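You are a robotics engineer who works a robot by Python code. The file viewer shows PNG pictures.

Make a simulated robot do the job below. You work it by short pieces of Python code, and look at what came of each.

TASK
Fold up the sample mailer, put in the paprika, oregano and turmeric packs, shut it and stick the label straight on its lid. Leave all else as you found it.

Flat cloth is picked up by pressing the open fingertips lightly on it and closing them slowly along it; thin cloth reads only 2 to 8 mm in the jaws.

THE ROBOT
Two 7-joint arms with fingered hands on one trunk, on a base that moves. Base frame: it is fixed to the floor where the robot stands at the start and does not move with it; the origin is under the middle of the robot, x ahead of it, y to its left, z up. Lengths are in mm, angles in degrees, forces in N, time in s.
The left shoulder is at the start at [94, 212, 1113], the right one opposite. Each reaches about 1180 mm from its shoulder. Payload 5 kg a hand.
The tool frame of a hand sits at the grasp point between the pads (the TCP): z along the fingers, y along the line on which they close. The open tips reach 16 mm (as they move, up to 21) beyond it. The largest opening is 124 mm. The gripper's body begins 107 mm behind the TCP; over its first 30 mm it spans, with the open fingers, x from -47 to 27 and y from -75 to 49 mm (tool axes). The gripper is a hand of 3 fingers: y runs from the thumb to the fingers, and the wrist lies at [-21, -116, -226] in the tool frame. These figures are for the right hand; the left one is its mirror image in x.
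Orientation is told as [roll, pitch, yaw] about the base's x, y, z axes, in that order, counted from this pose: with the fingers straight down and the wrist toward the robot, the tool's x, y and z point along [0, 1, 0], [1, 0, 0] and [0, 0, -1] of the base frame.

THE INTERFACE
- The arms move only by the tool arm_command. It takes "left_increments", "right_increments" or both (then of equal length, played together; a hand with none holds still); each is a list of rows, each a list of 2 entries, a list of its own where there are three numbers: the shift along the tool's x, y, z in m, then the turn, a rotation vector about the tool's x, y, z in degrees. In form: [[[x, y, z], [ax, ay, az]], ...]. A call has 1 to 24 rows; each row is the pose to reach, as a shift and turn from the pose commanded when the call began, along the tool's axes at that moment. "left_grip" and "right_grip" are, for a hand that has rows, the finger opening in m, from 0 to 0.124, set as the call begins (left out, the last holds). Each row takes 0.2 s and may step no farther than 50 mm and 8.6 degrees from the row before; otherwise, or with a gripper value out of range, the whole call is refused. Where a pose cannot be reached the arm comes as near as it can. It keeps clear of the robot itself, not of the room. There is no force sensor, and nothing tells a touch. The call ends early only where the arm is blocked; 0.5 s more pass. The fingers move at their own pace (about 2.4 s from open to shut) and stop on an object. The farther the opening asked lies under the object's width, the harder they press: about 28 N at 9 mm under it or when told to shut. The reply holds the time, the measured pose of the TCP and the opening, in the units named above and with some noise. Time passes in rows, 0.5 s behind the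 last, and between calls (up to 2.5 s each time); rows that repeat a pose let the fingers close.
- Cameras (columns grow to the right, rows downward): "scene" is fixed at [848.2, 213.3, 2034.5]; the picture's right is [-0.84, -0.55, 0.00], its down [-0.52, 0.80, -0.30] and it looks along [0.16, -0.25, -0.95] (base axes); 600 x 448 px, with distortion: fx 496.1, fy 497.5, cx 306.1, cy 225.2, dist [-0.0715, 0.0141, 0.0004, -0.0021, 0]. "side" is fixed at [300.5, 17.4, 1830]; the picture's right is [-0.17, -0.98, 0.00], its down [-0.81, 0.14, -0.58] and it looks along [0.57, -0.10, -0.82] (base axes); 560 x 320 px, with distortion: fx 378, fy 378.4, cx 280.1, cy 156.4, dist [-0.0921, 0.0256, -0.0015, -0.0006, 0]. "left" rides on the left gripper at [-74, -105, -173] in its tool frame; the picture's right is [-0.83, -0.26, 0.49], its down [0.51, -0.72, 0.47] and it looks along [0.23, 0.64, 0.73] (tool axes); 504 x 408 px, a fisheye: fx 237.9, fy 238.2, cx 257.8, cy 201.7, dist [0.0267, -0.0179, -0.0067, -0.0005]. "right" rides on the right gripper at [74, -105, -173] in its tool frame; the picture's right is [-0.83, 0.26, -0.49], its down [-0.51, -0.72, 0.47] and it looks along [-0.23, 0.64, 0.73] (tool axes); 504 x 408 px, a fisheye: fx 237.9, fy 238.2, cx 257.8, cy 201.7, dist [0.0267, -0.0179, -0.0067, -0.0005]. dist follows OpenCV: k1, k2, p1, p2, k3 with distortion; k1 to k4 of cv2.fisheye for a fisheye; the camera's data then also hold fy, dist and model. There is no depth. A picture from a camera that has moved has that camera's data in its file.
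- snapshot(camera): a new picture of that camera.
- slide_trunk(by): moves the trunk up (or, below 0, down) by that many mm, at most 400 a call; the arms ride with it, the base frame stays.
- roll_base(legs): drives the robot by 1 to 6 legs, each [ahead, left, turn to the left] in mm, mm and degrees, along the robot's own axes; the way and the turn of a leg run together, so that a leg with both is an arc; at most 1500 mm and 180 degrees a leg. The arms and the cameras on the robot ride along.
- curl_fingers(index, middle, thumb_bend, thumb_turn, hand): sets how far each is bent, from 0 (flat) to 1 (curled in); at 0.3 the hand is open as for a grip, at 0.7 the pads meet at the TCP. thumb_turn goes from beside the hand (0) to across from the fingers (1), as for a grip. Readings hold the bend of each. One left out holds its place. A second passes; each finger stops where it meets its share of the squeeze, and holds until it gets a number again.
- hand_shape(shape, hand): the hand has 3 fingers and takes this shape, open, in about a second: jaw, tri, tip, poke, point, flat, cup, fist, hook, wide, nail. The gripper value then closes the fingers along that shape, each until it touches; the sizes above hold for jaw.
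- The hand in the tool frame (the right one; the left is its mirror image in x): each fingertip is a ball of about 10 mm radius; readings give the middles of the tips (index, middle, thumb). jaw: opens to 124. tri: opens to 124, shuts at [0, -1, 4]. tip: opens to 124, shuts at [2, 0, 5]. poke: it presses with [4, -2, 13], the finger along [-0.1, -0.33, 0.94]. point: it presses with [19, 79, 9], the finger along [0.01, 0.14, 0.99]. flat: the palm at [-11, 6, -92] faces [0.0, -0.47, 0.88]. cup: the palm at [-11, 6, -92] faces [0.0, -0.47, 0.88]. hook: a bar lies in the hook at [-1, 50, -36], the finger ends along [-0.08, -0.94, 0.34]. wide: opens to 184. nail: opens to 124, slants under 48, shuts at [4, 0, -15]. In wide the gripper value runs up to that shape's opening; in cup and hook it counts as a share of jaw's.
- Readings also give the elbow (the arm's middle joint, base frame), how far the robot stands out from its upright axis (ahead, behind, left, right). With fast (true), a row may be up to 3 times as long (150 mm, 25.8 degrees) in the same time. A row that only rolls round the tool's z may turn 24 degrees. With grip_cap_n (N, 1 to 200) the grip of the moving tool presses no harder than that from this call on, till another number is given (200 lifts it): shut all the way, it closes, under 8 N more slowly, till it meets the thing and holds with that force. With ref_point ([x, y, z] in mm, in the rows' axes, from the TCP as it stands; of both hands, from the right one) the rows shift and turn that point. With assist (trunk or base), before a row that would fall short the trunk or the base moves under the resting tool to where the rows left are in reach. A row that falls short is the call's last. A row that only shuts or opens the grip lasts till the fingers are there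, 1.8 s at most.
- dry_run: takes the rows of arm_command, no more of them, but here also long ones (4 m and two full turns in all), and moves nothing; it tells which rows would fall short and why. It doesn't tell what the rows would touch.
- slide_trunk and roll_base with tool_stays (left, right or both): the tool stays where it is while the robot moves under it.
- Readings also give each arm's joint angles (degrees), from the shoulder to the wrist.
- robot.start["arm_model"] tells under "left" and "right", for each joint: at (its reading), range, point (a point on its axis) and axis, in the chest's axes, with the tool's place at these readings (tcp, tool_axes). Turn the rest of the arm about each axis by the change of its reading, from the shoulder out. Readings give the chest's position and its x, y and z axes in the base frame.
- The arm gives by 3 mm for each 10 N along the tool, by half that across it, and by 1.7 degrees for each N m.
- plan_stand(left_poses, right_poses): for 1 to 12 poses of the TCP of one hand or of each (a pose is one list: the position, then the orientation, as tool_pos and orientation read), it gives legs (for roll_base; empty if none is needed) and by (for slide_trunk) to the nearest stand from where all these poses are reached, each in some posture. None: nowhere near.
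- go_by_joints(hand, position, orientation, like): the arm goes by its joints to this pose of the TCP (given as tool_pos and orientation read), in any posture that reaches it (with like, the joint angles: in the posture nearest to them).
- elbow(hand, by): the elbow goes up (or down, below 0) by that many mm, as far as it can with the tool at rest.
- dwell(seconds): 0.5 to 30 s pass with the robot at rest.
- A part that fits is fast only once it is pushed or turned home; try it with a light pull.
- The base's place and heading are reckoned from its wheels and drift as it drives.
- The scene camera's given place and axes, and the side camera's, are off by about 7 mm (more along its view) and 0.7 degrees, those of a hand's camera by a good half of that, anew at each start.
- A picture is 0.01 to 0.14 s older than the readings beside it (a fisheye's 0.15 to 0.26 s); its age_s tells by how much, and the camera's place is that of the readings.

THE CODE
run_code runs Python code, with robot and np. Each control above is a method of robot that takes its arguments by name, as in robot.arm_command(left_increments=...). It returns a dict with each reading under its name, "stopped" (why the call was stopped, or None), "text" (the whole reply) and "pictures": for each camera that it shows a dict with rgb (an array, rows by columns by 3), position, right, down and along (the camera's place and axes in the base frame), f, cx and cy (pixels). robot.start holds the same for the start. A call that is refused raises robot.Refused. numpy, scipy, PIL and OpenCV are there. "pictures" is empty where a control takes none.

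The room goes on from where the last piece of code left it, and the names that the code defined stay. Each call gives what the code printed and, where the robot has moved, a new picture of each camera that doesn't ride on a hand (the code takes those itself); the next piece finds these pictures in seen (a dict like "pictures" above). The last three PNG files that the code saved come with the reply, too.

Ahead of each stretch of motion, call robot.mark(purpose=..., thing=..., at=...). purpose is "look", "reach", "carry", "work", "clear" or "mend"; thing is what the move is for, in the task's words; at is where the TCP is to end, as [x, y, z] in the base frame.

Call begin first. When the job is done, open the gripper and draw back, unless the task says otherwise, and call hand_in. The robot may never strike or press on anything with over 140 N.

Request:
begin()

```text
The code runs in /workdir/runs/start0.
clock: 0.0
left_tool_pos: [782.8, 226.1, 1019.4]
left_orientation: [0.1, -0.1, -0.1]
left_grip_width: 123.3
left_shape: jaw
left_bend: [0.3, 0.3, 0.3, 0.97]
left_fingertips: [[-8.8, 70.3, 3.1], [15.4, 70.9, 5.3], [-0.2, -71.7, 1.3]]
left_joint angles: [95.4, 38.3, -31.2, 109.7, 46.3, -106.6, 38.2]
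left_elbow: [445.5, 492.8, 951.1]
right_tool_pos: [646.3, -362.0, 1006.1]
right_orientation: [0.0, 0.0, 0.0]
right_grip_width: 123.7
right_shape: jaw
right_bend: [0.3, 0.3, 0.3, 0.97]
right_fingertips: [[9.3, 70.8, 3.5], [-16.4, 72.0, 5.1], [0.3, -72.0, 2.4]]
right_joint angles: [21.3, 116.0, 16.9, 125.6, 82.0, -51.1, 53.7]
right_elbow: [177.6, -636.6, 1319.5]
trunk travel left (down, up): [-302.0, 261.0]
robot x, y, heading: [-1.1, 1.3, 0.2]
stands out: [878.0, 293.0, 589.0, 733.0]
chest position: [77.2, -0.1, 1124.4]
chest axes: [[0.8206, 0.0, -0.5716], [0.0, 1.0, 0.0], [0.5716, 0.0, 0.8206]]
at 0 s; pictures: scene, side
```

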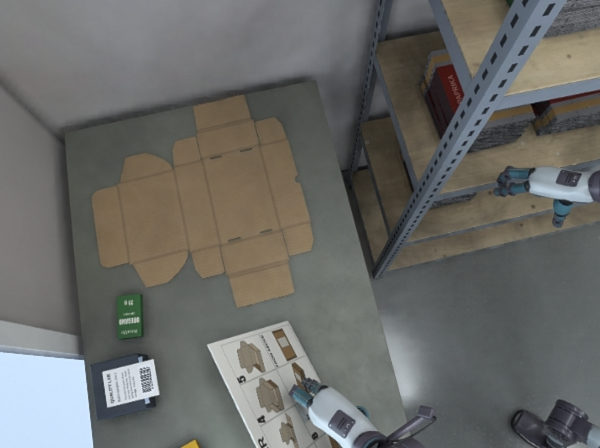

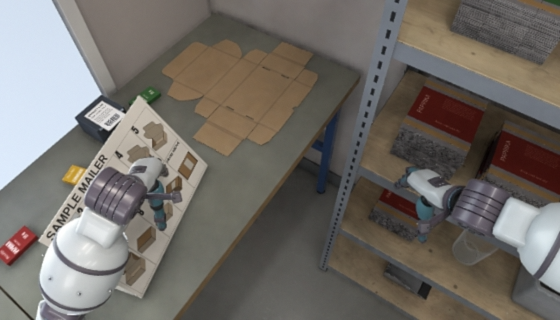

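```python
import cv2, numpy as np, json
from PIL import Image
print(robot.start.keys())
def save(p, name, s=2, crop=None):
    im = p['rgb'] if isinstance(p, dict) else p
    if crop: 
        x0,y0,x1,y1=crop; im=im[y0:y1,x0:x1]
    im = cv2.resize(im, None, fx=s, fy=s, interpolation=cv2.INTER_CUBIC)
    Image.fromarray(im).save(name)
for k,v in robot.start['pictures'].items():
    print(k, {a:b for a,b in v.items() if a!='rgb'})
print(robot.start['arm_model'])
L=robot.snapshot(camera='left'); R=robot.snapshot(camera='right')
print(L['text'])
save(L['pictures']['left'],'l.png',2.5)
save(R['pictures']['right'],'r.png',2)
save(robot.start['pictures']['side'],'s.png',3)
```

```text
dict_keys(['stopped', 'text', 'clock', 'left_tool_pos', 'left_orientation', 'left_grip_width', 'left_shape', 'left_bend', 'left_fingertips', 'left_joint angles', 'left_elbow', 'right_tool_pos', 'right_orientation', 'right_grip_width', 'right_shape', 'right_bend', 'right_fingertips', 'right_joint angles', 'right_elbow', 'trunk travel left (down, up)', 'robot x, y, heading', 'stands out', 'chest position', 'chest axes', 'pictures', 'arm_model'])
scene {'position': array([ 848.2,  213.3, 2034.5]), 'right': array([-0.8373, -0.5467,  0.    ]), 'down': array([-0.5217,  0.7991, -0.2986]), 'along': array([ 0.1632, -0.25  , -0.9544]), 'f': 496.1, 'cx': 306.1, 'cy': 225.2, 'fy': 497.5, 'dist': array([-0.0715,  0.0141,  0.0004, -0.0021,  0.    ]), 'model': 'radial', 'age_s': 0.075}
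right {'position': array([ 541.7, -289.6, 1181. ]), 'right': array([ 0.2621, -0.8299,  0.4925]), 'down': array([-0.7217, -0.5073, -0.4708]), 'along': array([ 0.6406, -0.2321, -0.732 ]), 'f': 237.9, 'cx': 257.8, 'cy': 201.7, 'fy': 238.2, 'dist': array([ 0.0267, -0.0179, -0.0067, -0.0005]), 'model': 'fisheye', 'age_s': 0.231}
left {'position': array([ 678.1,  152.5, 1191.9]), 'right': array([-0.2613, -0.8305, -0.4919]), 'down': array([-0.7217,  0.5065, -0.4719]), 'along': array([ 0.641 ,  0.2317, -0.7317]), 'f': 237.9, 'cx': 257.8, 'cy': 201.7, 'fy': 238.2, 'dist': array([ 0.0267, -0.0179, -0.0067, -0.0005]), 'model': 'fisheye', 'age_s': 0.18}
side {'position': array([ 300.5,   17.4, 1830. ]), 'right': array([-0.1744, -0.9847,  0.    ]), 'down': array([-0.8055,  0.1426, -0.5751]), 'along': array([ 0.5663, -0.1003, -0.8181]), 'f': 378.0, 'cx': 280.1, 'cy': 156.4, 'fy': 378.4, 'dist': array([-0.0921,  0.0256, -0.0015, -0.0006,  0.    ]), 'model': 'radial', 'age_s': 0.079}
{'left': {'at': [95.35, 38.27, -31.23, 109.72, 46.28, -106.65, 38.18], 'range': [[-66.0, 170.0], [-23.0, 147.0], [-147.0, 147.0], [2.0, 144.0], [-164.0, 164.0], [-115.0, 115.0], [-172.0, 172.0]], 'point': [[20.0, 127.9, 0.0], [20.0, 211.7, 0.0], [132.2, 300.6, 10.5], [402.5, 493.4, 66.7], [426.5, 425.8, 193.6], [415.2, 247.9, 435.3], [467.5, 247.9, 418.1]], 'axis': [[0.0, -1.0, 0.0], [-0.0933, 0.0, 0.9956], [-0.7816, -0.6194, -0.0732], [0.5757, -0.6713, -0.4669], [0.0377, 0.5922, -0.8049], [-0.1925, -0.7861, -0.5874], [-0.9503, 0.0, 0.3114]], 'slides': [False, False, False, False, False, False, False], 'tcp': [639.1, 226.6, 316.4], 'tool_axes': [[0.0, 1.0, -0.0001], [0.8206, 0.0, 0.5715], [0.5715, -0.0001, -0.8206]]}, 'right': {'at': [21.31, 116.02, 16.91, 125.64, 82.01, -51.11, 53.72], 'range': [[-66.0, 170.0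], [-23.0, 147.0], [-147.0, 147.0], [2.0, 144.0], [-164.0, 164.0], [-115.0, 115.0], [-172.0, 172.0]], 'point': [[20.0, -128.0, 0.0], [20.0, -211.7, 0.0], [-2.9, -340.7, 58.6], [-27.7, -637.1, 216.7], [88.9, -572.0, 275.3], [311.2, -383.6, 348.1], [363.4, -383.6, 331.0]], 'axis': [[0.0, -1.0, 0.0], [-0.9316, 0.0, -0.3634], [-0.1594, -0.8986, 0.4087], [-0.5834, 0.4197, 0.6953], [0.7401, 0.6273, 0.2424], [0.2501, -0.5913, 0.7667], [0.9505, -0.0006, -0.3106]], 'slides': [False, False, False, False, False, False, False], 'tcp': [535.2, -362.4, 229.4], 'tool_axes': [[0.0004, 1.0, -0.0006], [0.8201, 0.0001, 0.5722], [0.5722, -0.0007, -0.8201]]}}
taken
at 0 s; pictures: l.png, r.png, s.png
```

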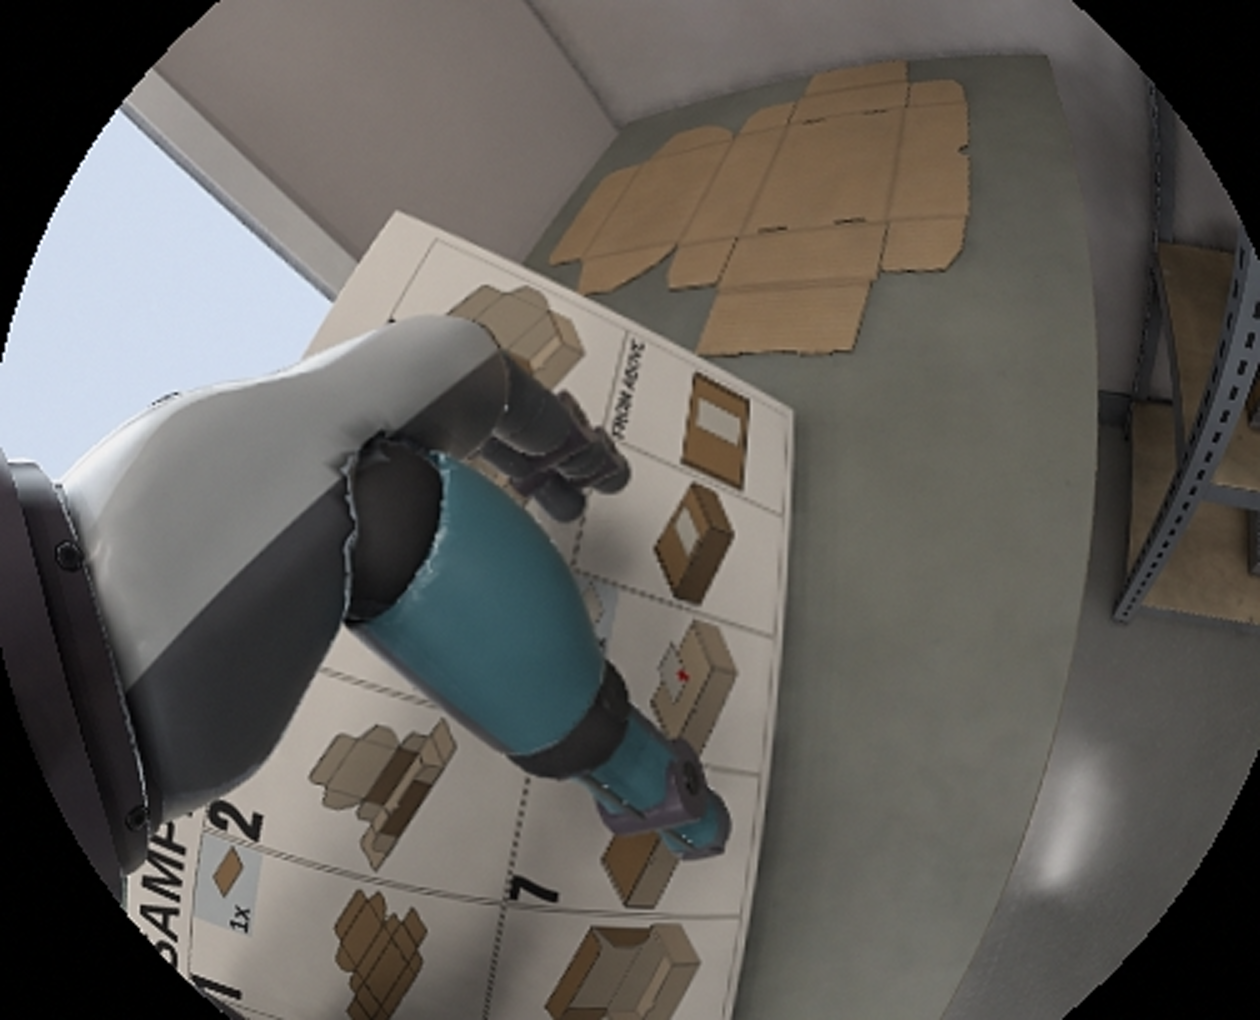

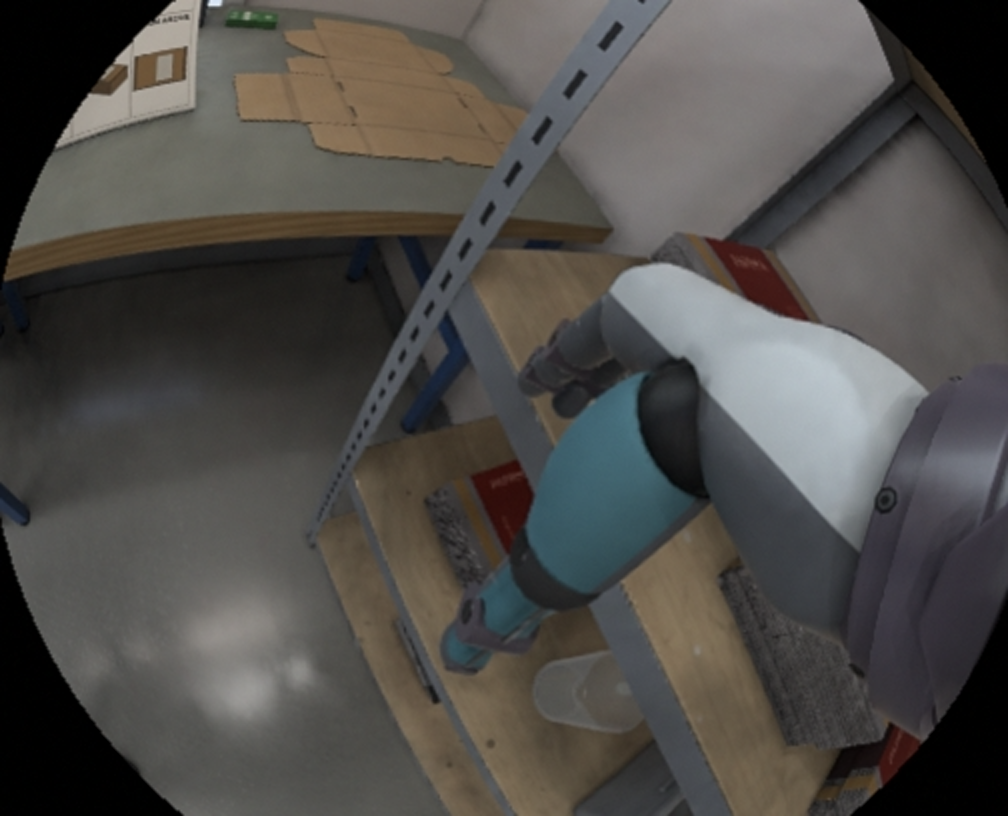

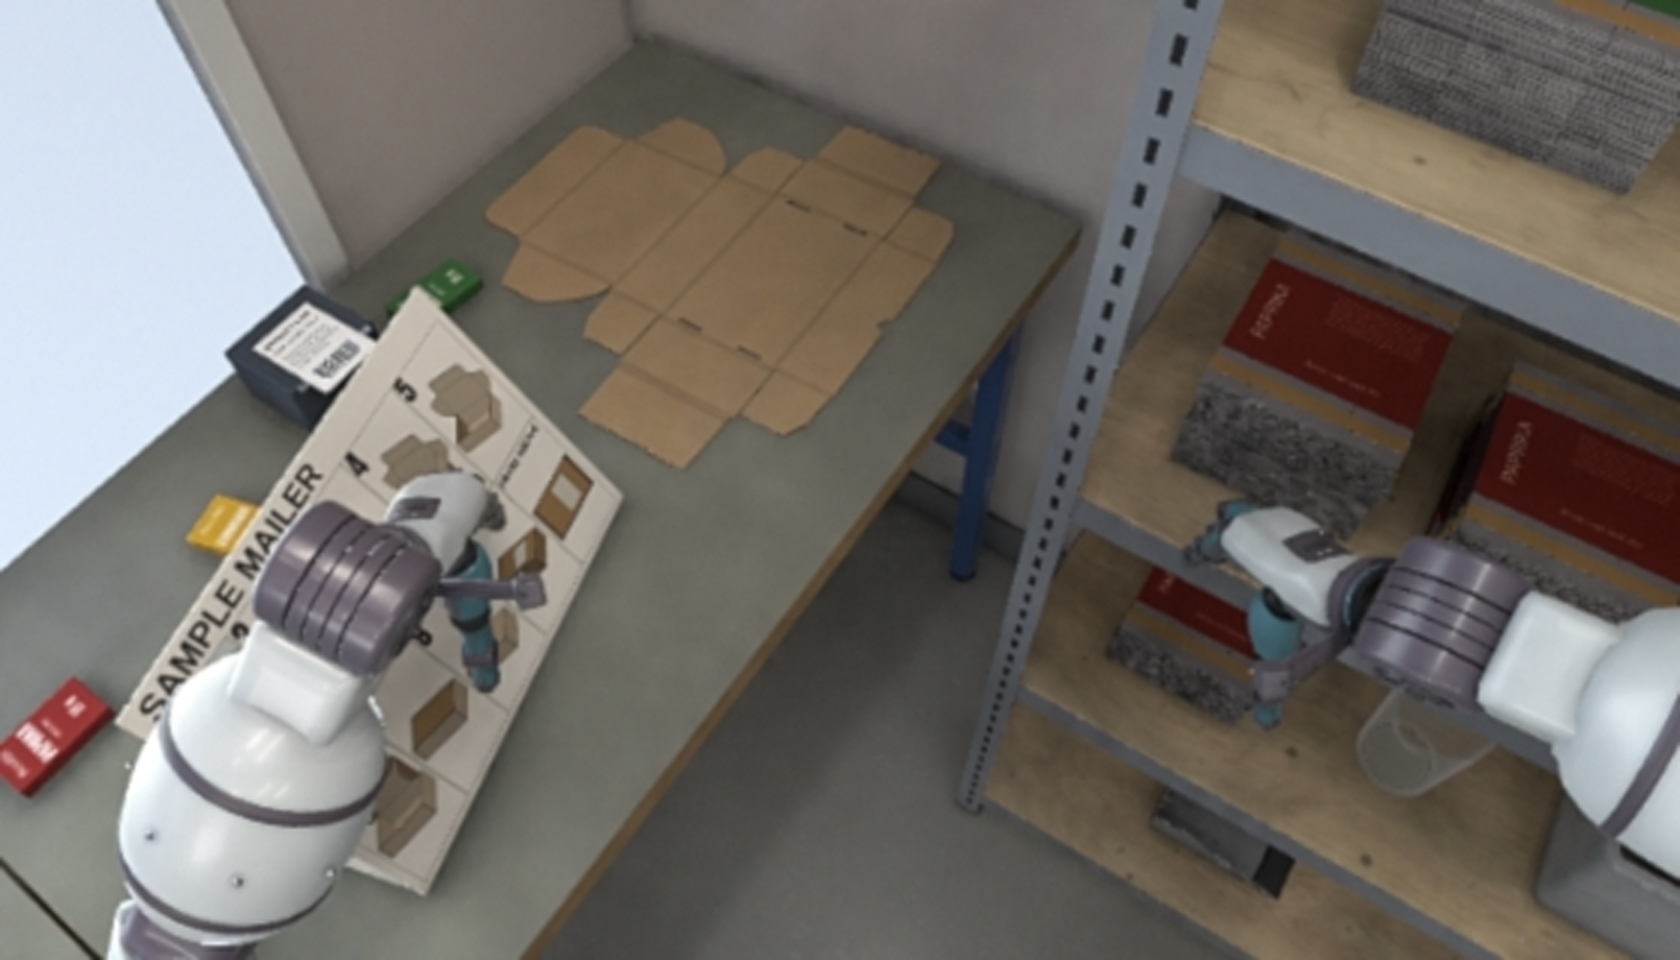

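```python
P0=robot.start['pictures']
save(P0['scene'],'a.png',4.5,(60,70,360,330))
save(P0['scene'],'b.png',5,(70,280,340,448))
save(P0['scene'],'c.png',2.5)
```

```text
at 0 s; pictures: a.png, b.png, c.png
```

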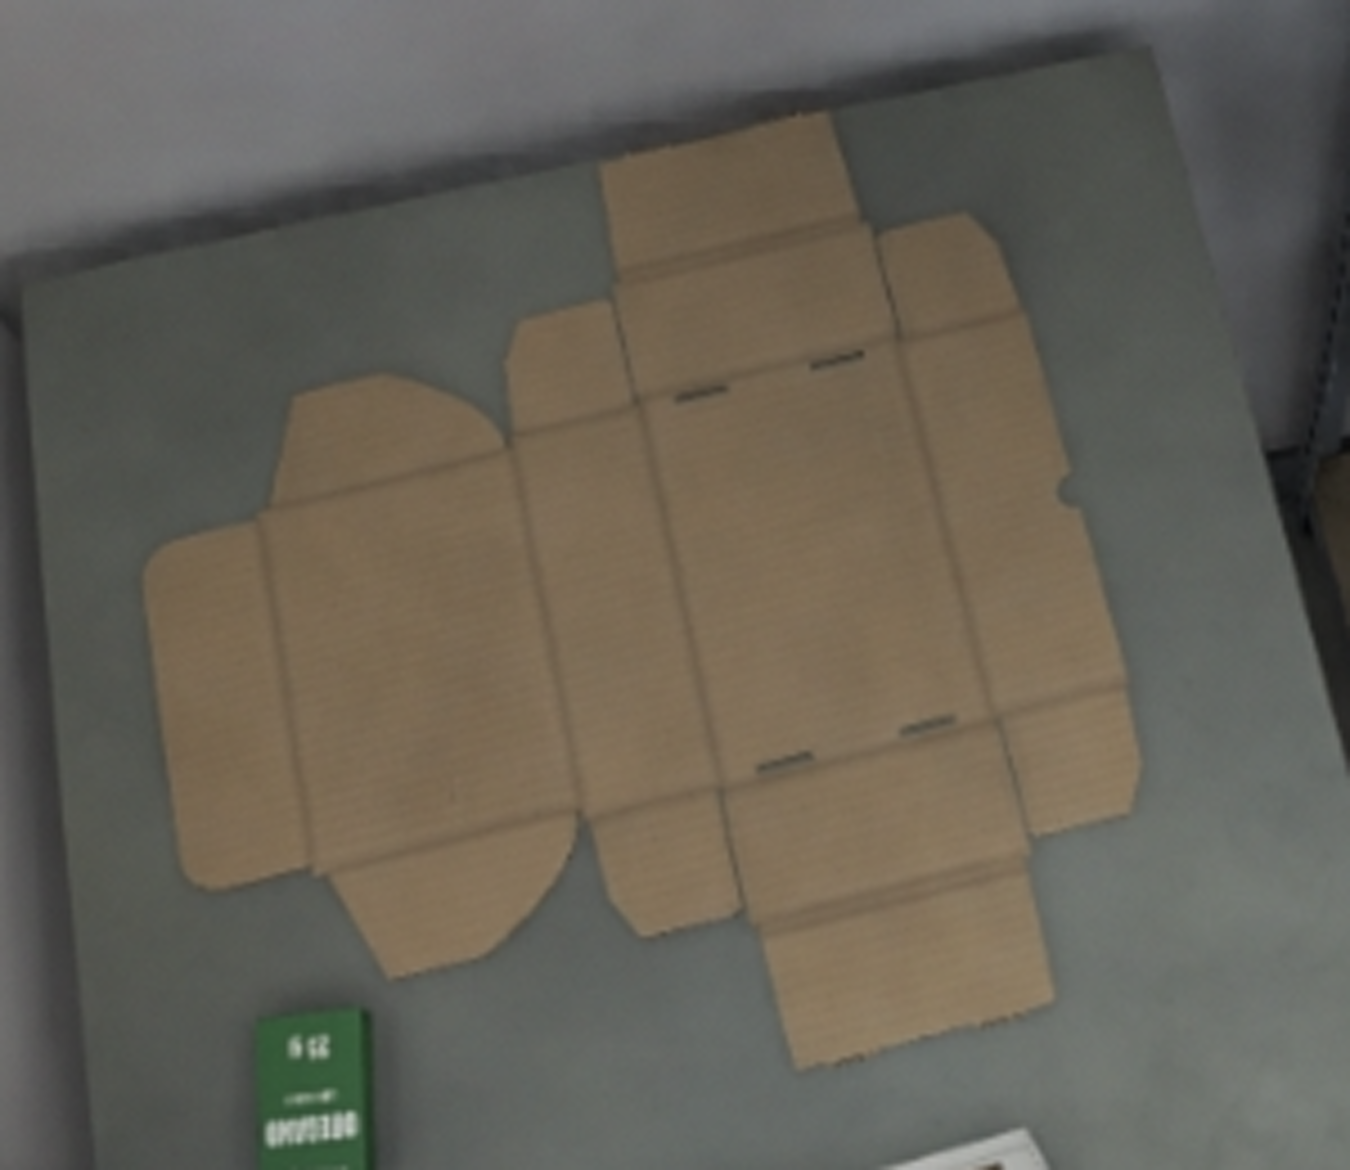

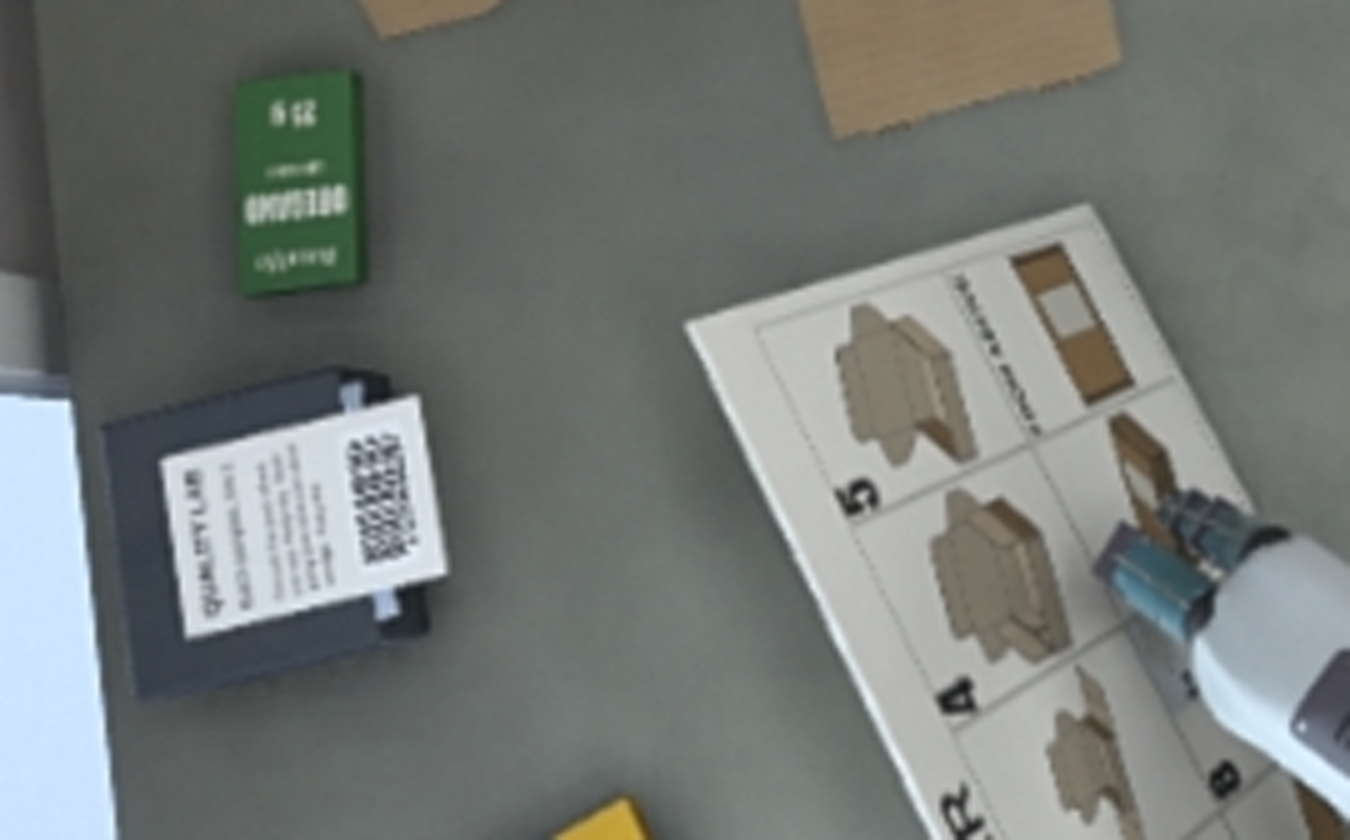

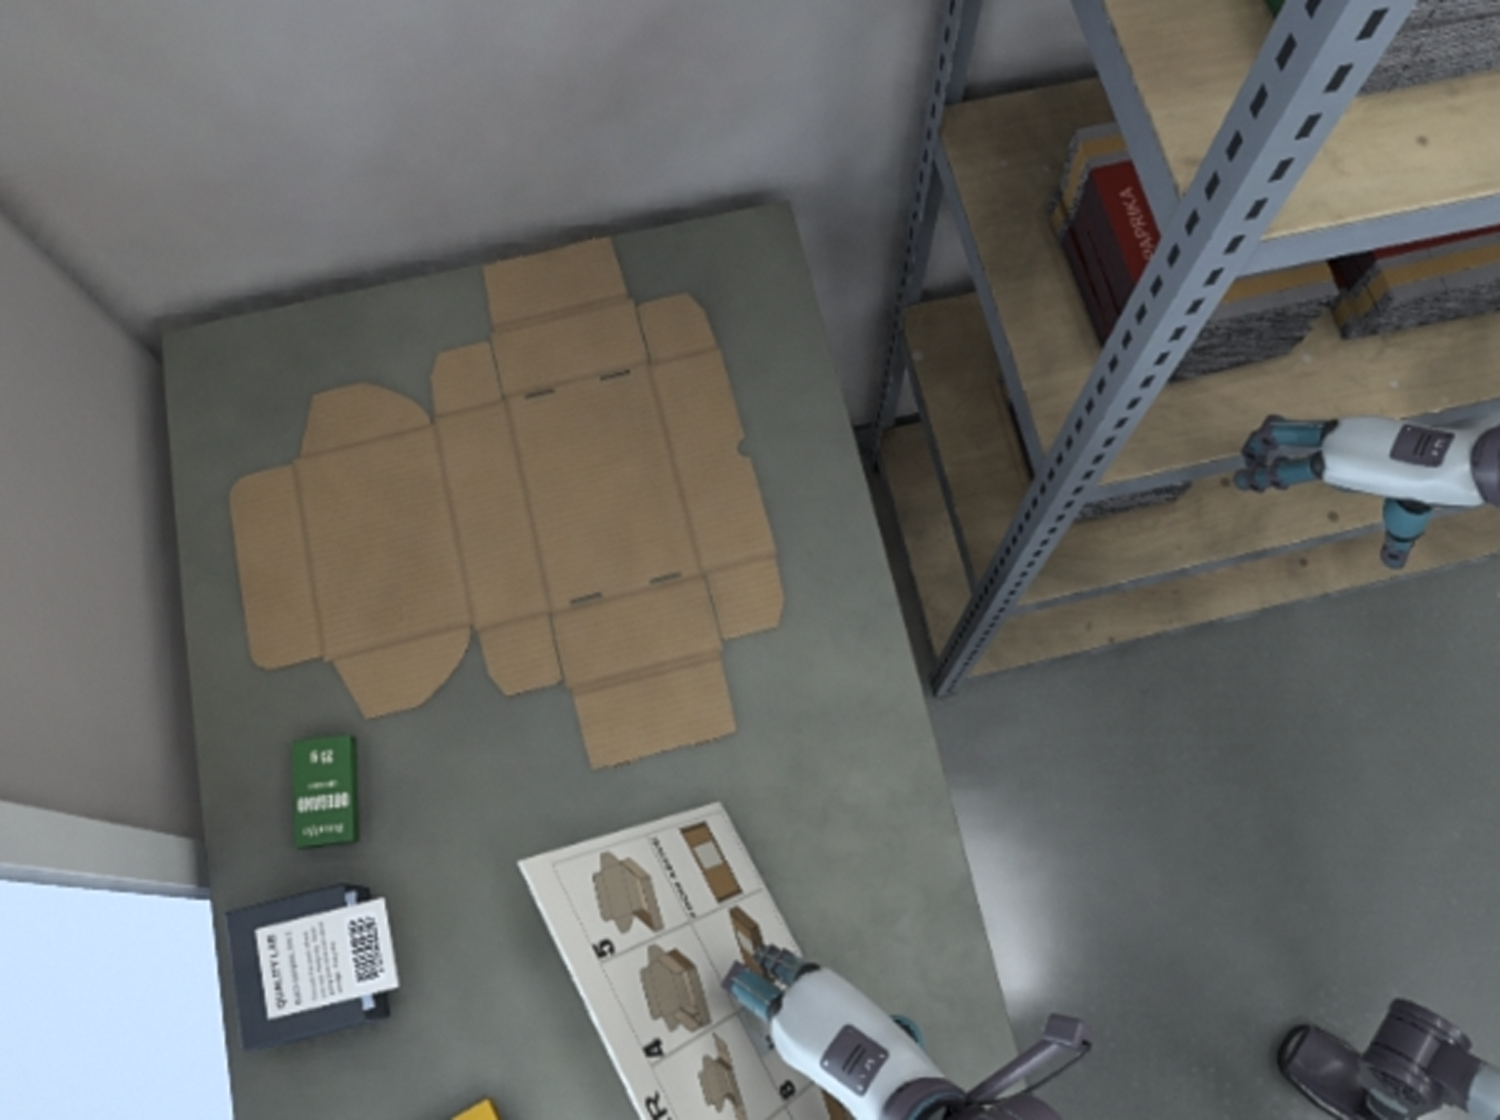

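```python
from scipy.spatial.transform import Rotation as Rot
from scipy.optimize import least_squares
def Kof(p): return np.array([[p['f'],0,p['cx']],[0,p.get('fy',p['f']),p['cy']],[0,0,1.]])
def Rof(p): return np.array([p['right'],p['down'],p['along']],float)  # world->cam
def ray(p,uv):
    uv=np.array(uv,float).reshape(-1,1,2)
    if p['model']=='fisheye':
        xy=(uv.reshape(-1,2)-[p['cx'],p['cy']])/[p['f'],p['fy']]
        td=np.linalg.norm(xy,axis=1); th=td.copy(); k=p['dist']
        for i in range(20):
            f=th*(1+k[0]*th**2+k[1]*th**4+k[2]*th**6+k[3]*th**8)-td
            df=1+3*k[0]*th**2+5*k[1]*th**4+7*k[2]*th**6+9*k[3]*th**8
            th-=f/df
        d=np.c_[xy/np.maximum(td,1e-9)[:,None]*np.sin(th)[:,None],np.cos(th)]
    else:
        n=cv2.undistortPoints(uv,Kof(p),np.array(p['dist'],float)).reshape(-1,2)
        d=np.c_[n,np.ones(len(n))]
    d=d@Rof(p); return d/np.linalg.norm(d,axis=1)[:,None]
def proj(p,X):
    X=np.array(X,float).reshape(-1,3); c=(X-p['position'])@Rof(p).T
    k=p['dist']
    if p['model']=='fisheye':
        r=np.linalg.norm(c[:,:2],axis=1); th=np.arctan2(r,c[:,2])
        td=th*(1+k[0]*th**2+k[1]*th**4+k[2]*th**6+k[3]*th**8)
        td=np.where(th>1.45,10,td)
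        xy=c[:,:2]/np.maximum(r,1e-9)[:,None]*td[:,None]
    else:
        x=c[:,0]/c[:,2]; y=c[:,1]/c[:,2]; r2=x*x+y*y
        rad=1+k[0]*r2+k[1]*r2**2+k[4]*r2**3
        xy=np.c_[x*rad+2*k[2]*x*y+k[3]*(r2+2*x*x), y*rad+k[2]*(r2+2*y*y)+2*k[3]*x*y]
    return xy*[p['f'],p['fy']]+[p['cx'],p['cy']]
def onz(p,uv,z):
    d=ray(p,uv); t=(z-p['position'][2])/d[:,2]; return p['position']+d*t[:,None]
def tri(obs):
    A=np.zeros((3,3)); b=np.zeros(3)
    for p,uv in obs:
        d=ray(p,uv)[0]; M=np.eye(3)-np.outer(d,d); A+=M; b+=M@p['position']
    X=np.linalg.solve(A,b)
    return X,[np.round(proj(p,X)[0]-uv,1) for p,uv in obs]
def up(u,v,s,o=(0,0)): return np.array([(u+.5)/s-.5+o[0],(v+.5)/s-.5+o[1]])
sc=P0['scene']; sd=P0['side']; l0=L['pictures']['left']; r0=R['pictures']['right']
pts={'Lflap_back':[(sc,up(797,1068,4.5,(60,70))),(sd,up(580,412,3)),(l0,up(698,354,2.5)),(r0,up(235,74,2))],
'Lflap_front':[(sc,up(1054,998,4.5,(60,70))),(sd,up(684,467,3)),(l0,up(854,350,2.5)),(r0,up(239,120,2))],
'Rflap_back':[(sc,up(600,162,4.5,(60,70))),(sd,up(846,127,3)),(l0,up(809,73,2.5))],
'Rflap_front':[(sc,up(829,110,4.5,(60,70))),(sd,up(940,160,3)),(l0,up(906,61,2.5))],
'tab_fr':[(sc,up(1152,46,4.5,(60,70))),(sd,up(1081,218,3)),(l0,up(1048,55,2.5)),(r0,up(611,229,2))],
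'tab_br':[(sc,up(22,285,4.5,(60,70))),(sd,up(638,42,3)),(l0,up(620,128,2.5))],
'board_top':[(sc,up(686,323,5,(70,280))),(sd,up(415,288,3)),(l0,up(396,210,2.5))],
'board_bot':[(sc,up(1089,205,5,(70,280))),(sd,up(624,496,3)),(l0,up(795,410,2.5)),(r0,up(194,108,2))],
}
for k,o in pts.items():
    X,e=tri(o); print(k,X.round(1),e, tri(o[:2])[0].round(1))
```

```text
Lflap_back [1082.4  164.1  861.1] [array([-2.2, -1.7]), array([0.5, 3.4]), array([0.8, 0.4]), array([ 0.9, -2.5])] [1070.6  163.1  891.7]
Lflap_front [988.8  60.1 861.8] [array([-2. , -1.2]), array([0.5, 3.8]), array([0.7, 0.4]), array([ 1.8, -3.1])] [980.4  61.3 892.1]
Rflap_back [1485.  -198.   880.1] [array([-3. ,  0.3]), array([-0.2,  2.2]), array([ 1.1, -2. ])] [1464.4 -194.2  906.5]
Rflap_front [1396.6 -304.7  874.8] [array([-3.3, -0.8]), array([0.1, 3.9]), array([ 0.1, -2.7])] [1370.2 -292.8  914.5]
tab_fr [1262.5 -450.7  865.4] [array([-3.7, -0.3]), array([-0.3,  6. ]), array([-0.4, -1.3]), array([ 3.8, -1.6])] [1236.4 -430.4  917.9]
tab_br [1727.2   55.8  875. ] [array([-4.4,  2. ]), array([0.3, 2.7]), array([ 1.2, -2.7])] [1692.    52.5  912.3]
board_top [1033.5  258.5 1128. ] [array([-1.2, -1.4]), array([1. , 1.7]), array([-2.6, -0.3])] [1028.2  258.2 1139.3]
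board_bot [964.4 124.2 863.9] [array([-2.1, -2.1]), array([0.4, 3.1]), array([1.2, 1.2]), array([ 0.8, -2.9])] [955.9 124.6 891.3]
at 0 s; pictures: none, as the robot has not moved
```

```python
def adj(p,v):
    q=dict(p); Rm=Rof(p); Rn=Rot.from_rotvec(np.radians(v[3:6])).as_matrix()@Rm
    q['right'],q['down'],q['along']=Rn; q['position']=p['position']+v[:3]@Rm; return q
cams={'sc':sc,'sd':sd,'l':l0,'r':r0}
def nm(p): return [k for k,v in cams.items() if v is p][0]
A=lambda u,v:up(u,v,4.5,(60,70))
pts.update({
'slotLb':[(sc,A(785,762)),(sd,up(690,324,3)),(l0,up(772,230,2.5)),(r0,up(341,87,2))],
'slotLf':[(sc,A(928,726)),(sd,up(749,352,3)),(l0,up(850,221,2.5)),(r0,up(352,112,2))],
'slotRb':[(sc,A(701,394)),(sd,up(798,206,3)),(l0,up(813,122,2.5))],
'slotRf':[(sc,A(837,360)),(sd,up(855,229,3)),(l0,up(874,112,2.5))],
'notch':[(sc,A(1058,492)),(sd,up(878,324,3)),(l0,up(959,151,2.5)),(r0,up(449,157,2))],
'earL':[(sc,A(391,979)),(sd,up(502,286,3))],
'post_foot':[(sc,up(945,695,2.5)),(sd,up(970,810,3)),(l0,up(1122,620,2.5)),(r0,up(311,545,2))],
})
flat=['Lflap_back','Lflap_front','Rflap_back','Rflap_front','slotLb','slotLf','slotRb','slotRf','notch','earL']
names=list(pts)
def res(x):
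    C={k:adj(c,x[6*i:6*i+6]) for i,(k,c) in enumerate(cams.items())}
    r=[]
    for i,k in enumerate(cams):
        s=(np.array([5,5,7,.5,.5,.5]) if i<2 else np.array([3,3,3,.3,.3,.3]))
        r+=list(x[6*i:6*i+6]/s)
    zt=x[24]; X=x[25:].reshape(-1,3)
    for j,n in enumerate(names):
        for p,uv in pts[n]: r+=list((proj(C[nm(p)],X[j])[0]-uv)/0.6)
        if n in flat: r.append((X[j,2]-zt-2)/1)
        if n in('tab_fr','tab_br'): r.append((X[j,2]-zt)/1)
        if n=='post_foot': r.append(X[j,2]/5)
    return np.array(r)
x0=np.r_[np.zeros(24),860,np.array([tri(pts[n])[0] for n in names]).ravel()]
so=least_squares(res,x0,loss='soft_l1'); x=so.x
print(x[:24].reshape(4,6).round(2),x[24],so.cost)
for j,n in enumerate(names): print(n,x[25:].reshape(-1,3)[j].round(1))
CAL={k:x[6*i:6*i+6] for i,k in enumerate(['scene','side','left','right'])}
ZT=x[24]
```

```text
[[ 0.63 -2.55  2.46 -0.11  0.59  0.76]
 [ 1.82  0.38  3.7   0.51  0.11 -0.17]
 [-1.18  2.64  2.9   0.03 -0.26  0.16]
 [ 2.36 -0.36 -3.04 -0.03 -0.02 -0.41]] 854.9900383180368 26.14258102388326
Lflap_back [1085.9  166.3  857. ]
Lflap_front [993.   61.4 856.8]
Rflap_back [1506.9 -202.4  857.2]
Rflap_front [1413.1 -308.9  856.9]
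tab_fr [1275.3 -455.9  854.8]
tab_br [1749.1   56.3  855. ]
board_top [1037.7  260.7 1119.9]
board_bot [967.7 125.9 860.2]
slotLb [1190.9   35.7  857. ]
slotLf [1136.8  -24.9  857.1]
slotRb [1362.7 -115.4  857.1]
slotRf [1310.  -176.7  857.1]
notch [1155.5 -178.8  857. ]
earL [1294.   250.9  856.9]
post_foot [ 842.2 -290.9    0. ]
at 0 s; pictures: none, as the robot has not moved
```

```python
def cal(p,name): return adj(p,CAL[name])
SC=cal(sc,'scene'); SD=cal(sd,'side')
# table frame T: origin at blank's base centre, X into the table, Y to the left
cen=np.array([ (1190.9+1136.8+1362.7+1310)/4,(35.7-24.9-115.4-176.7)/4,0])
ang=np.degrees(np.arctan2(-( (1362.7+1310)-(1190.9+1136.8)), -((-115.4-176.7)-(35.7-24.9))))
dv=np.array([(1190.9+1136.8)-(1362.7+1310),(35.7-24.9)-(-115.4-176.7)]); 
TH=np.degrees(np.arctan2(dv[1],dv[0]))-90; print(cen,TH)
RT=Rot.from_euler('z',TH,degrees=True).as_matrix(); OT=cen+[0,0,855]
def W(p): return OT+np.array(p,float)@RT.T
def T(p): return (np.array(p,float)-OT)@RT
def ortho(p,xr,yr,z=2,s=2,grid=50):
    xs=np.arange(xr[1],xr[0],-1/s); ys=np.arange(yr[1],yr[0],-1/s)
    XX,YY=np.meshgrid(xs,ys,indexing='ij')
    uv=proj(p,W(np.c_[XX.ravel(),YY.ravel(),np.full(XX.size,z)])).astype(np.float32).reshape(*XX.shape,2)
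    im=cv2.remap(p['rgb'],uv[...,0],uv[...,1],cv2.INTER_CUBIC)
    if grid:
        for g in range(int(np.ceil(xr[0]/grid))*grid,int(xr[1])+1,grid):
            r=int((xr[1]-g)*s); 
            for g2 in range(int(np.ceil(yr[0]/grid))*grid,int(yr[1])+1,grid):
                c=int((yr[1]-g2)*s); cv2.drawMarker(im,(c,r),(0,255,255),cv2.MARKER_CROSS,7,1)
            cv2.putText(im,str(g),(2,r+4),0,0.45,(255,255,0),1)
        for g2 in range(int(np.ceil(yr[0]/grid))*grid,int(yr[1])+1,grid):
            c=int((yr[1]-g2)*s); cv2.putText(im,str(g2),(c-14,12),0,0.45,(255,255,0),1)
    return im
def sv(im,n): Image.fromarray(im).save(n)
sv(ortho(SC,(-220,400),(-330,330),s=2),'a.png')
sv(ortho(SD,(-1100,500),(-500,1300),s=0.8,grid=100),'b.png')
sv(ortho(SC,(-1100,500),(-500,1300),s=0.8,grid=100),'c.png')
for j,n in enumerate(names): print(n,T(x[25:].reshape(-1,3)[j]).round(1))
print('robot',T([0,0,855]))
```

```text
[1250.1    -70.325    0.   ] 48.71780514802555
Lflap_back [ 69.5 279.5   2. ]
Lflap_front [-70.7 280.1   1.8]
Rflap_back [  70.2 -280.2    2.2]
Rflap_front [ -71.8 -279.9    1.9]
tab_fr [-2.731e+02 -2.734e+02 -2.000e-01]
tab_br [ 424.4 -291.4   -0. ]
board_top [108.6 378.  264.9]
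board_bot [-38.9 341.7   5.2]
slotLb [ 40.6 114.4   2. ]
slotLf [-40.6 115.1   2.1]
slotRb [  40.5 -114.4    2.1]
slotRf [ -40.4 -115.2    2.1]
notch [-143.9   -0.5    2. ]
earL [270.3 178.9   1.9]
post_foot [-434.8  161.  -855. ]
robot [-771.92912346  985.80984169    0.        ]
at 0 s; pictures: a.png, b.png, c.png
```

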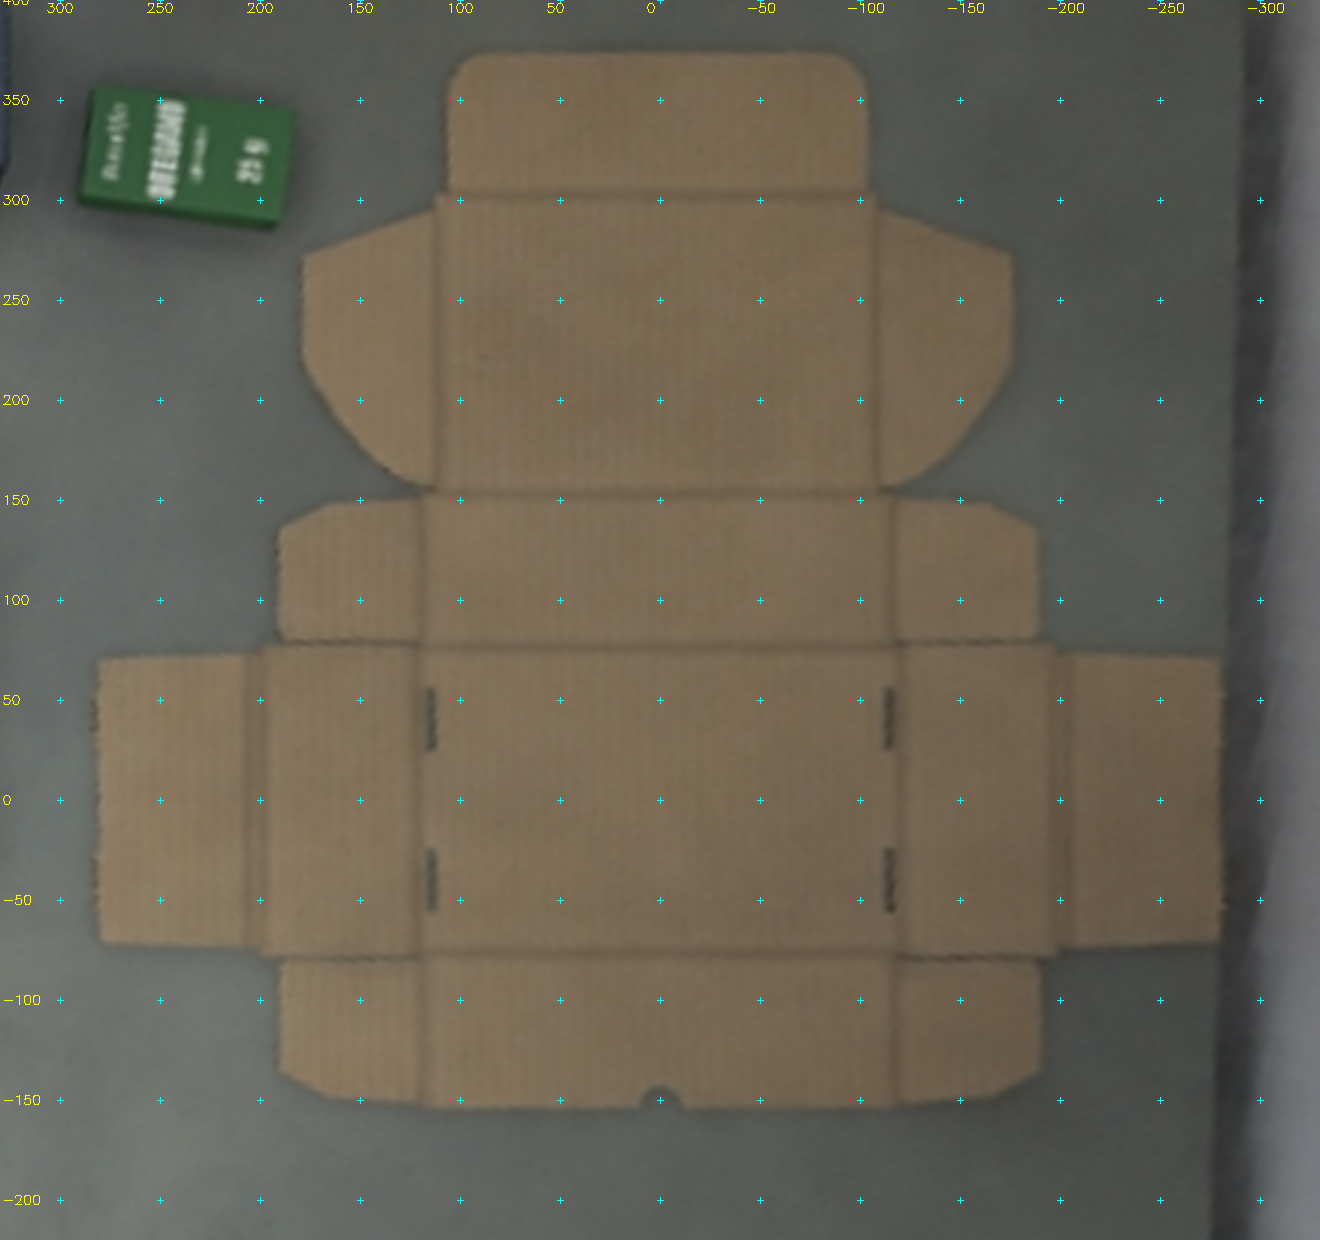

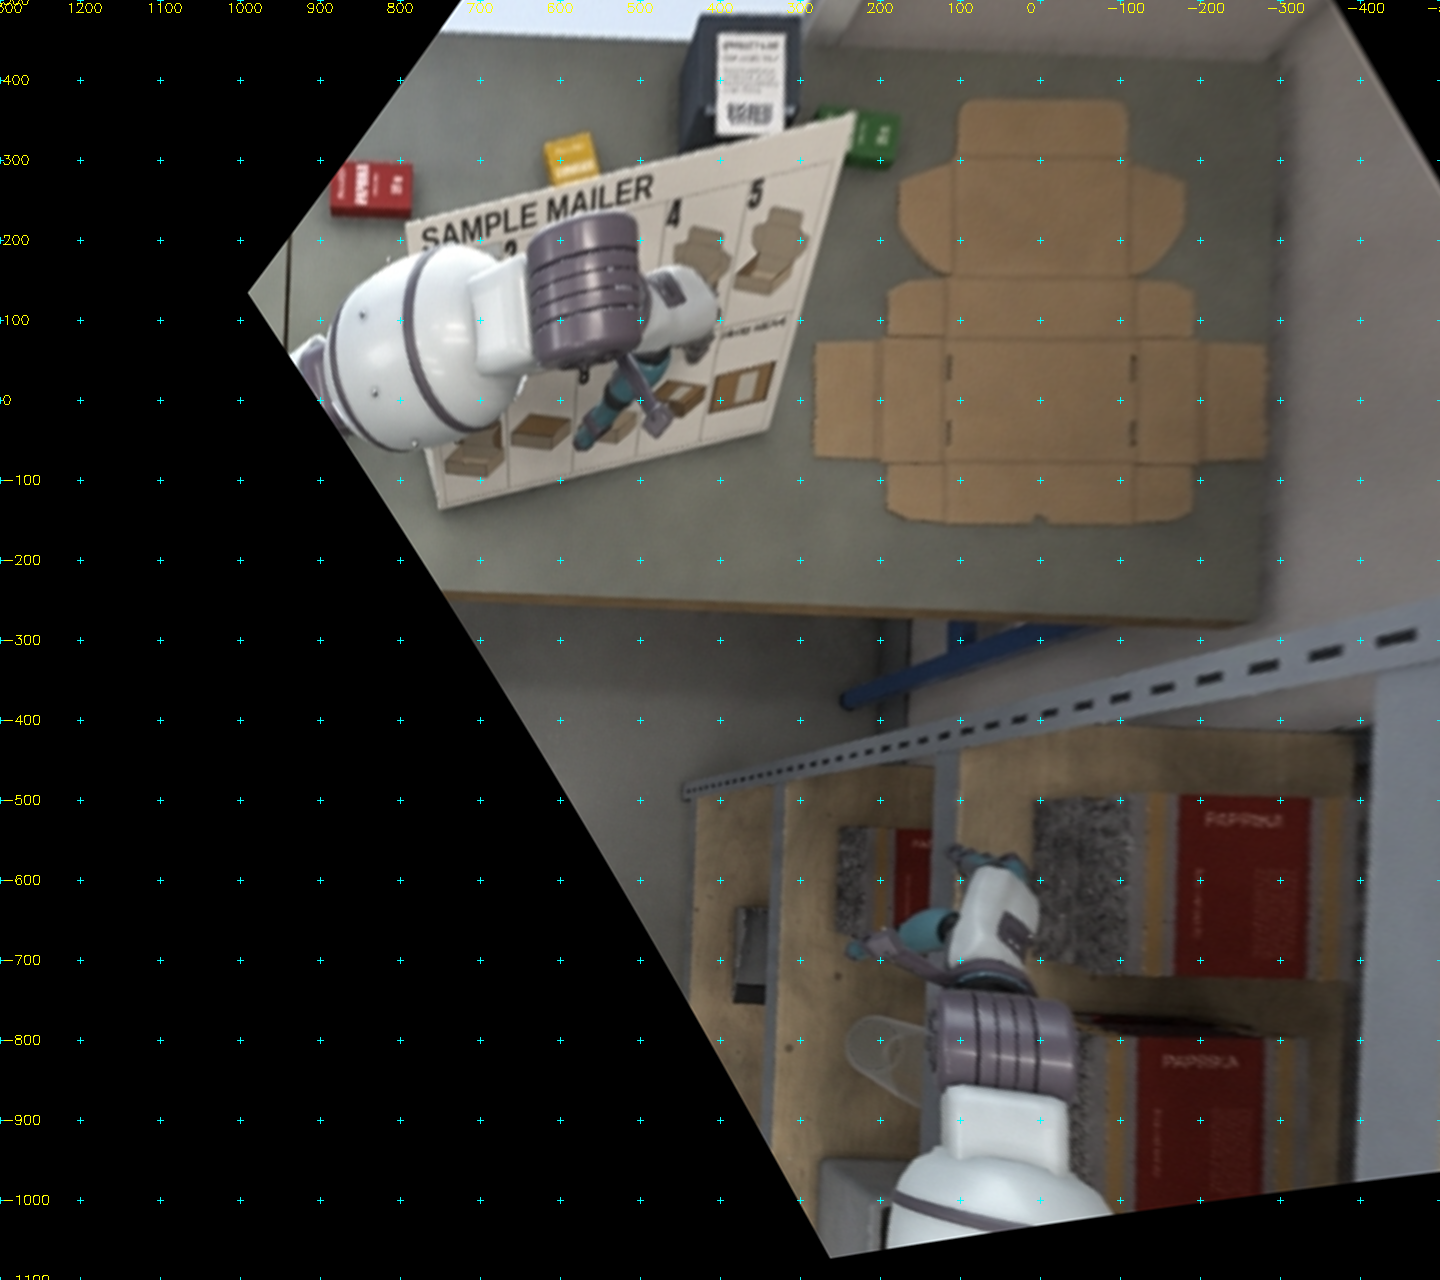

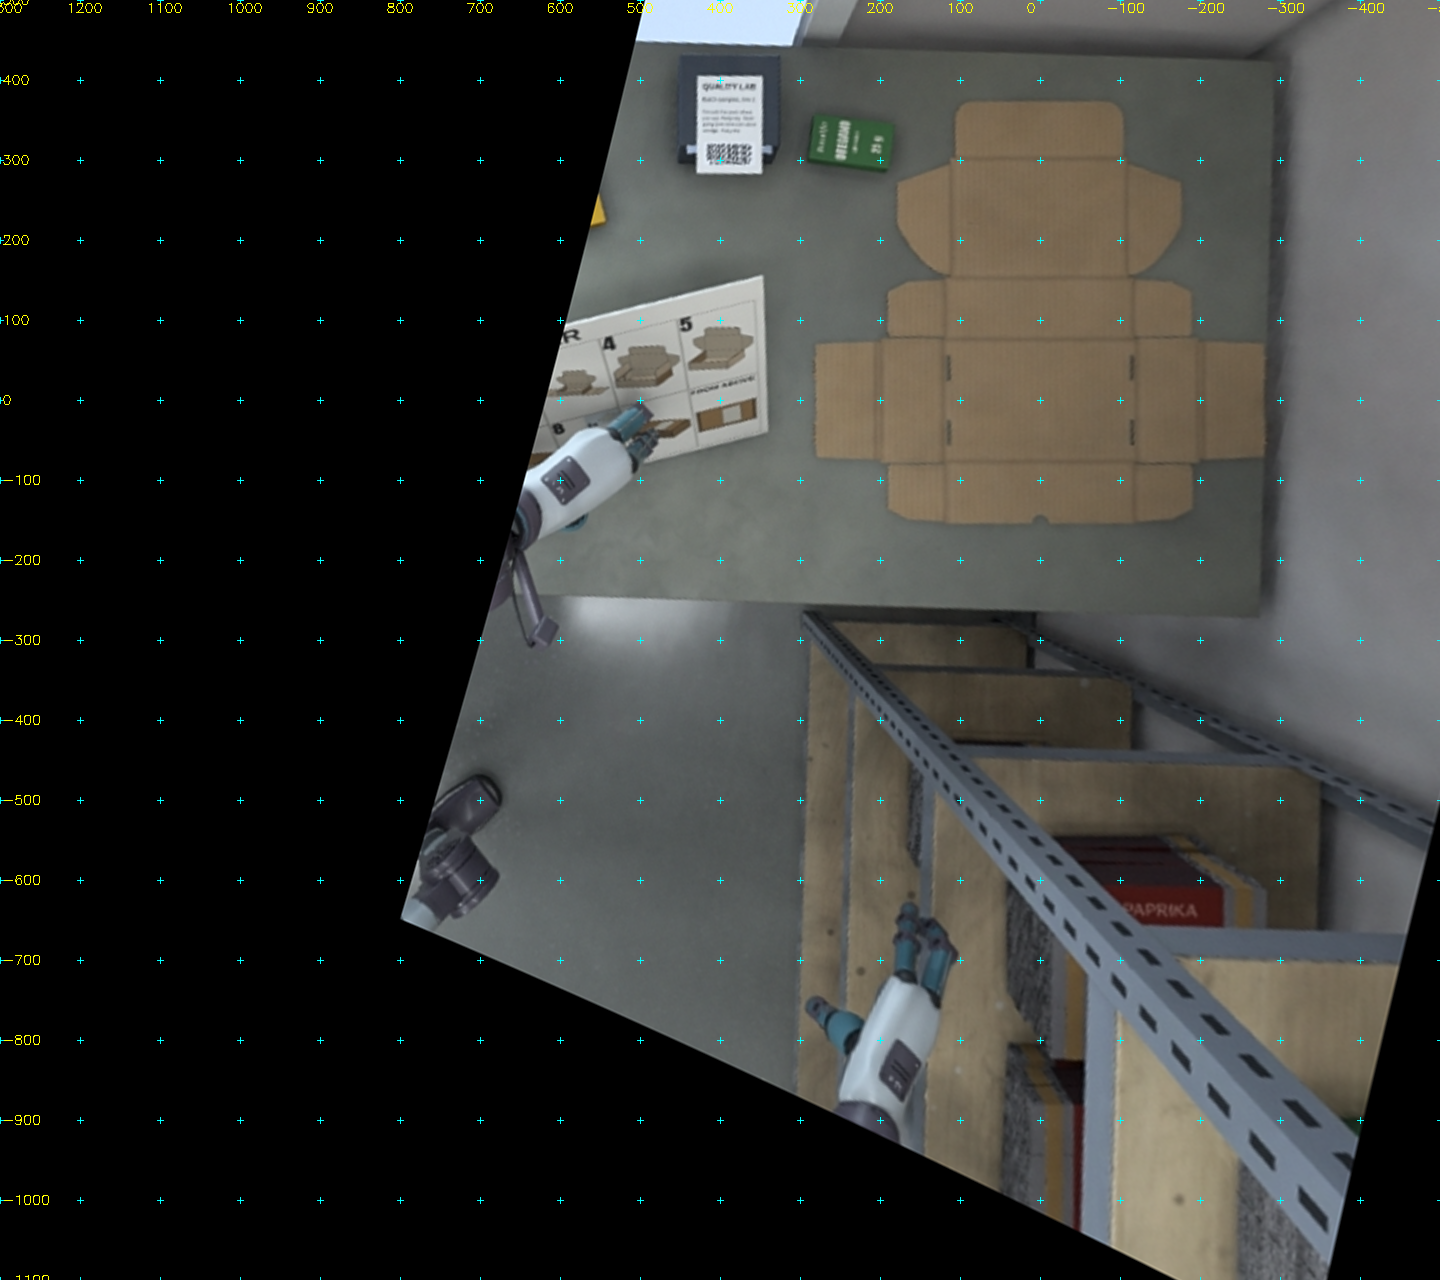

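```python
import time
save(l0,'a.png',7,(180,130,330,360-10))
save(r0,'b.png',7,(200,140,340,350))
save(sd,'c.png',9,(380,155,500,255))
print(robot.start['text'])
r=robot.dry_run(left_increments=[[[0,0,-0.05],[0,0,0]]]); print(r)
print([m for m in dir(robot) if not m.startswith('_')])
```

```text
clock: 0.0
left_tool_pos: [782.8, 226.1, 1019.4]
left_orientation: [0.1, -0.1, -0.1]
left_grip_width: 123.3
left_shape: jaw
left_bend: [0.3, 0.3, 0.3, 0.97]
left_fingertips: [[-8.8, 70.3, 3.1], [15.4, 70.9, 5.3], [-0.2, -71.7, 1.3]]
left_joint angles: [95.4, 38.3, -31.2, 109.7, 46.3, -106.6, 38.2]
left_elbow: [445.5, 492.8, 951.1]
right_tool_pos: [646.3, -362.0, 1006.1]
right_orientation: [0.0, 0.0, 0.0]
right_grip_width: 123.7
right_shape: jaw
right_bend: [0.3, 0.3, 0.3, 0.97]
right_fingertips: [[9.3, 70.8, 3.5], [-16.4, 72.0, 5.1], [0.3, -72.0, 2.4]]
right_joint angles: [21.3, 116.0, 16.9, 125.6, 82.0, -51.1, 53.7]
right_elbow: [177.6, -636.6, 1319.5]
trunk travel left (down, up): [-302.0, 261.0]
robot x, y, heading: [-1.1, 1.3, 0.2]
stands out: [878.0, 293.0, 589.0, 733.0]
chest position: [77.2, -0.1, 1124.4]
chest axes: [[0.8206, 0.0, -0.5716], [0.0, 1.0, 0.0], [0.5716, 0.0, 0.8206]]
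{'stopped': None, 'text': 'every row is in reach\nleft fingertips at the last pose, as now bent (base frame): [[854.0, 218.0, 1064.0], [854.0, 243.0, 1063.0], [711.0, 227.0, 1066.0]]', 'every row is in reach': '', 'left fingertips at the last pose, as now bent (base frame)': [[854.0, 218.0, 1064.0], [854.0, 243.0, 1063.0], [711.0, 227.0, 1066.0]], 'pictures': {}}
['Refused', 'start']
at 0 s; pictures: scene, side, a.png, b.png, c.png
```

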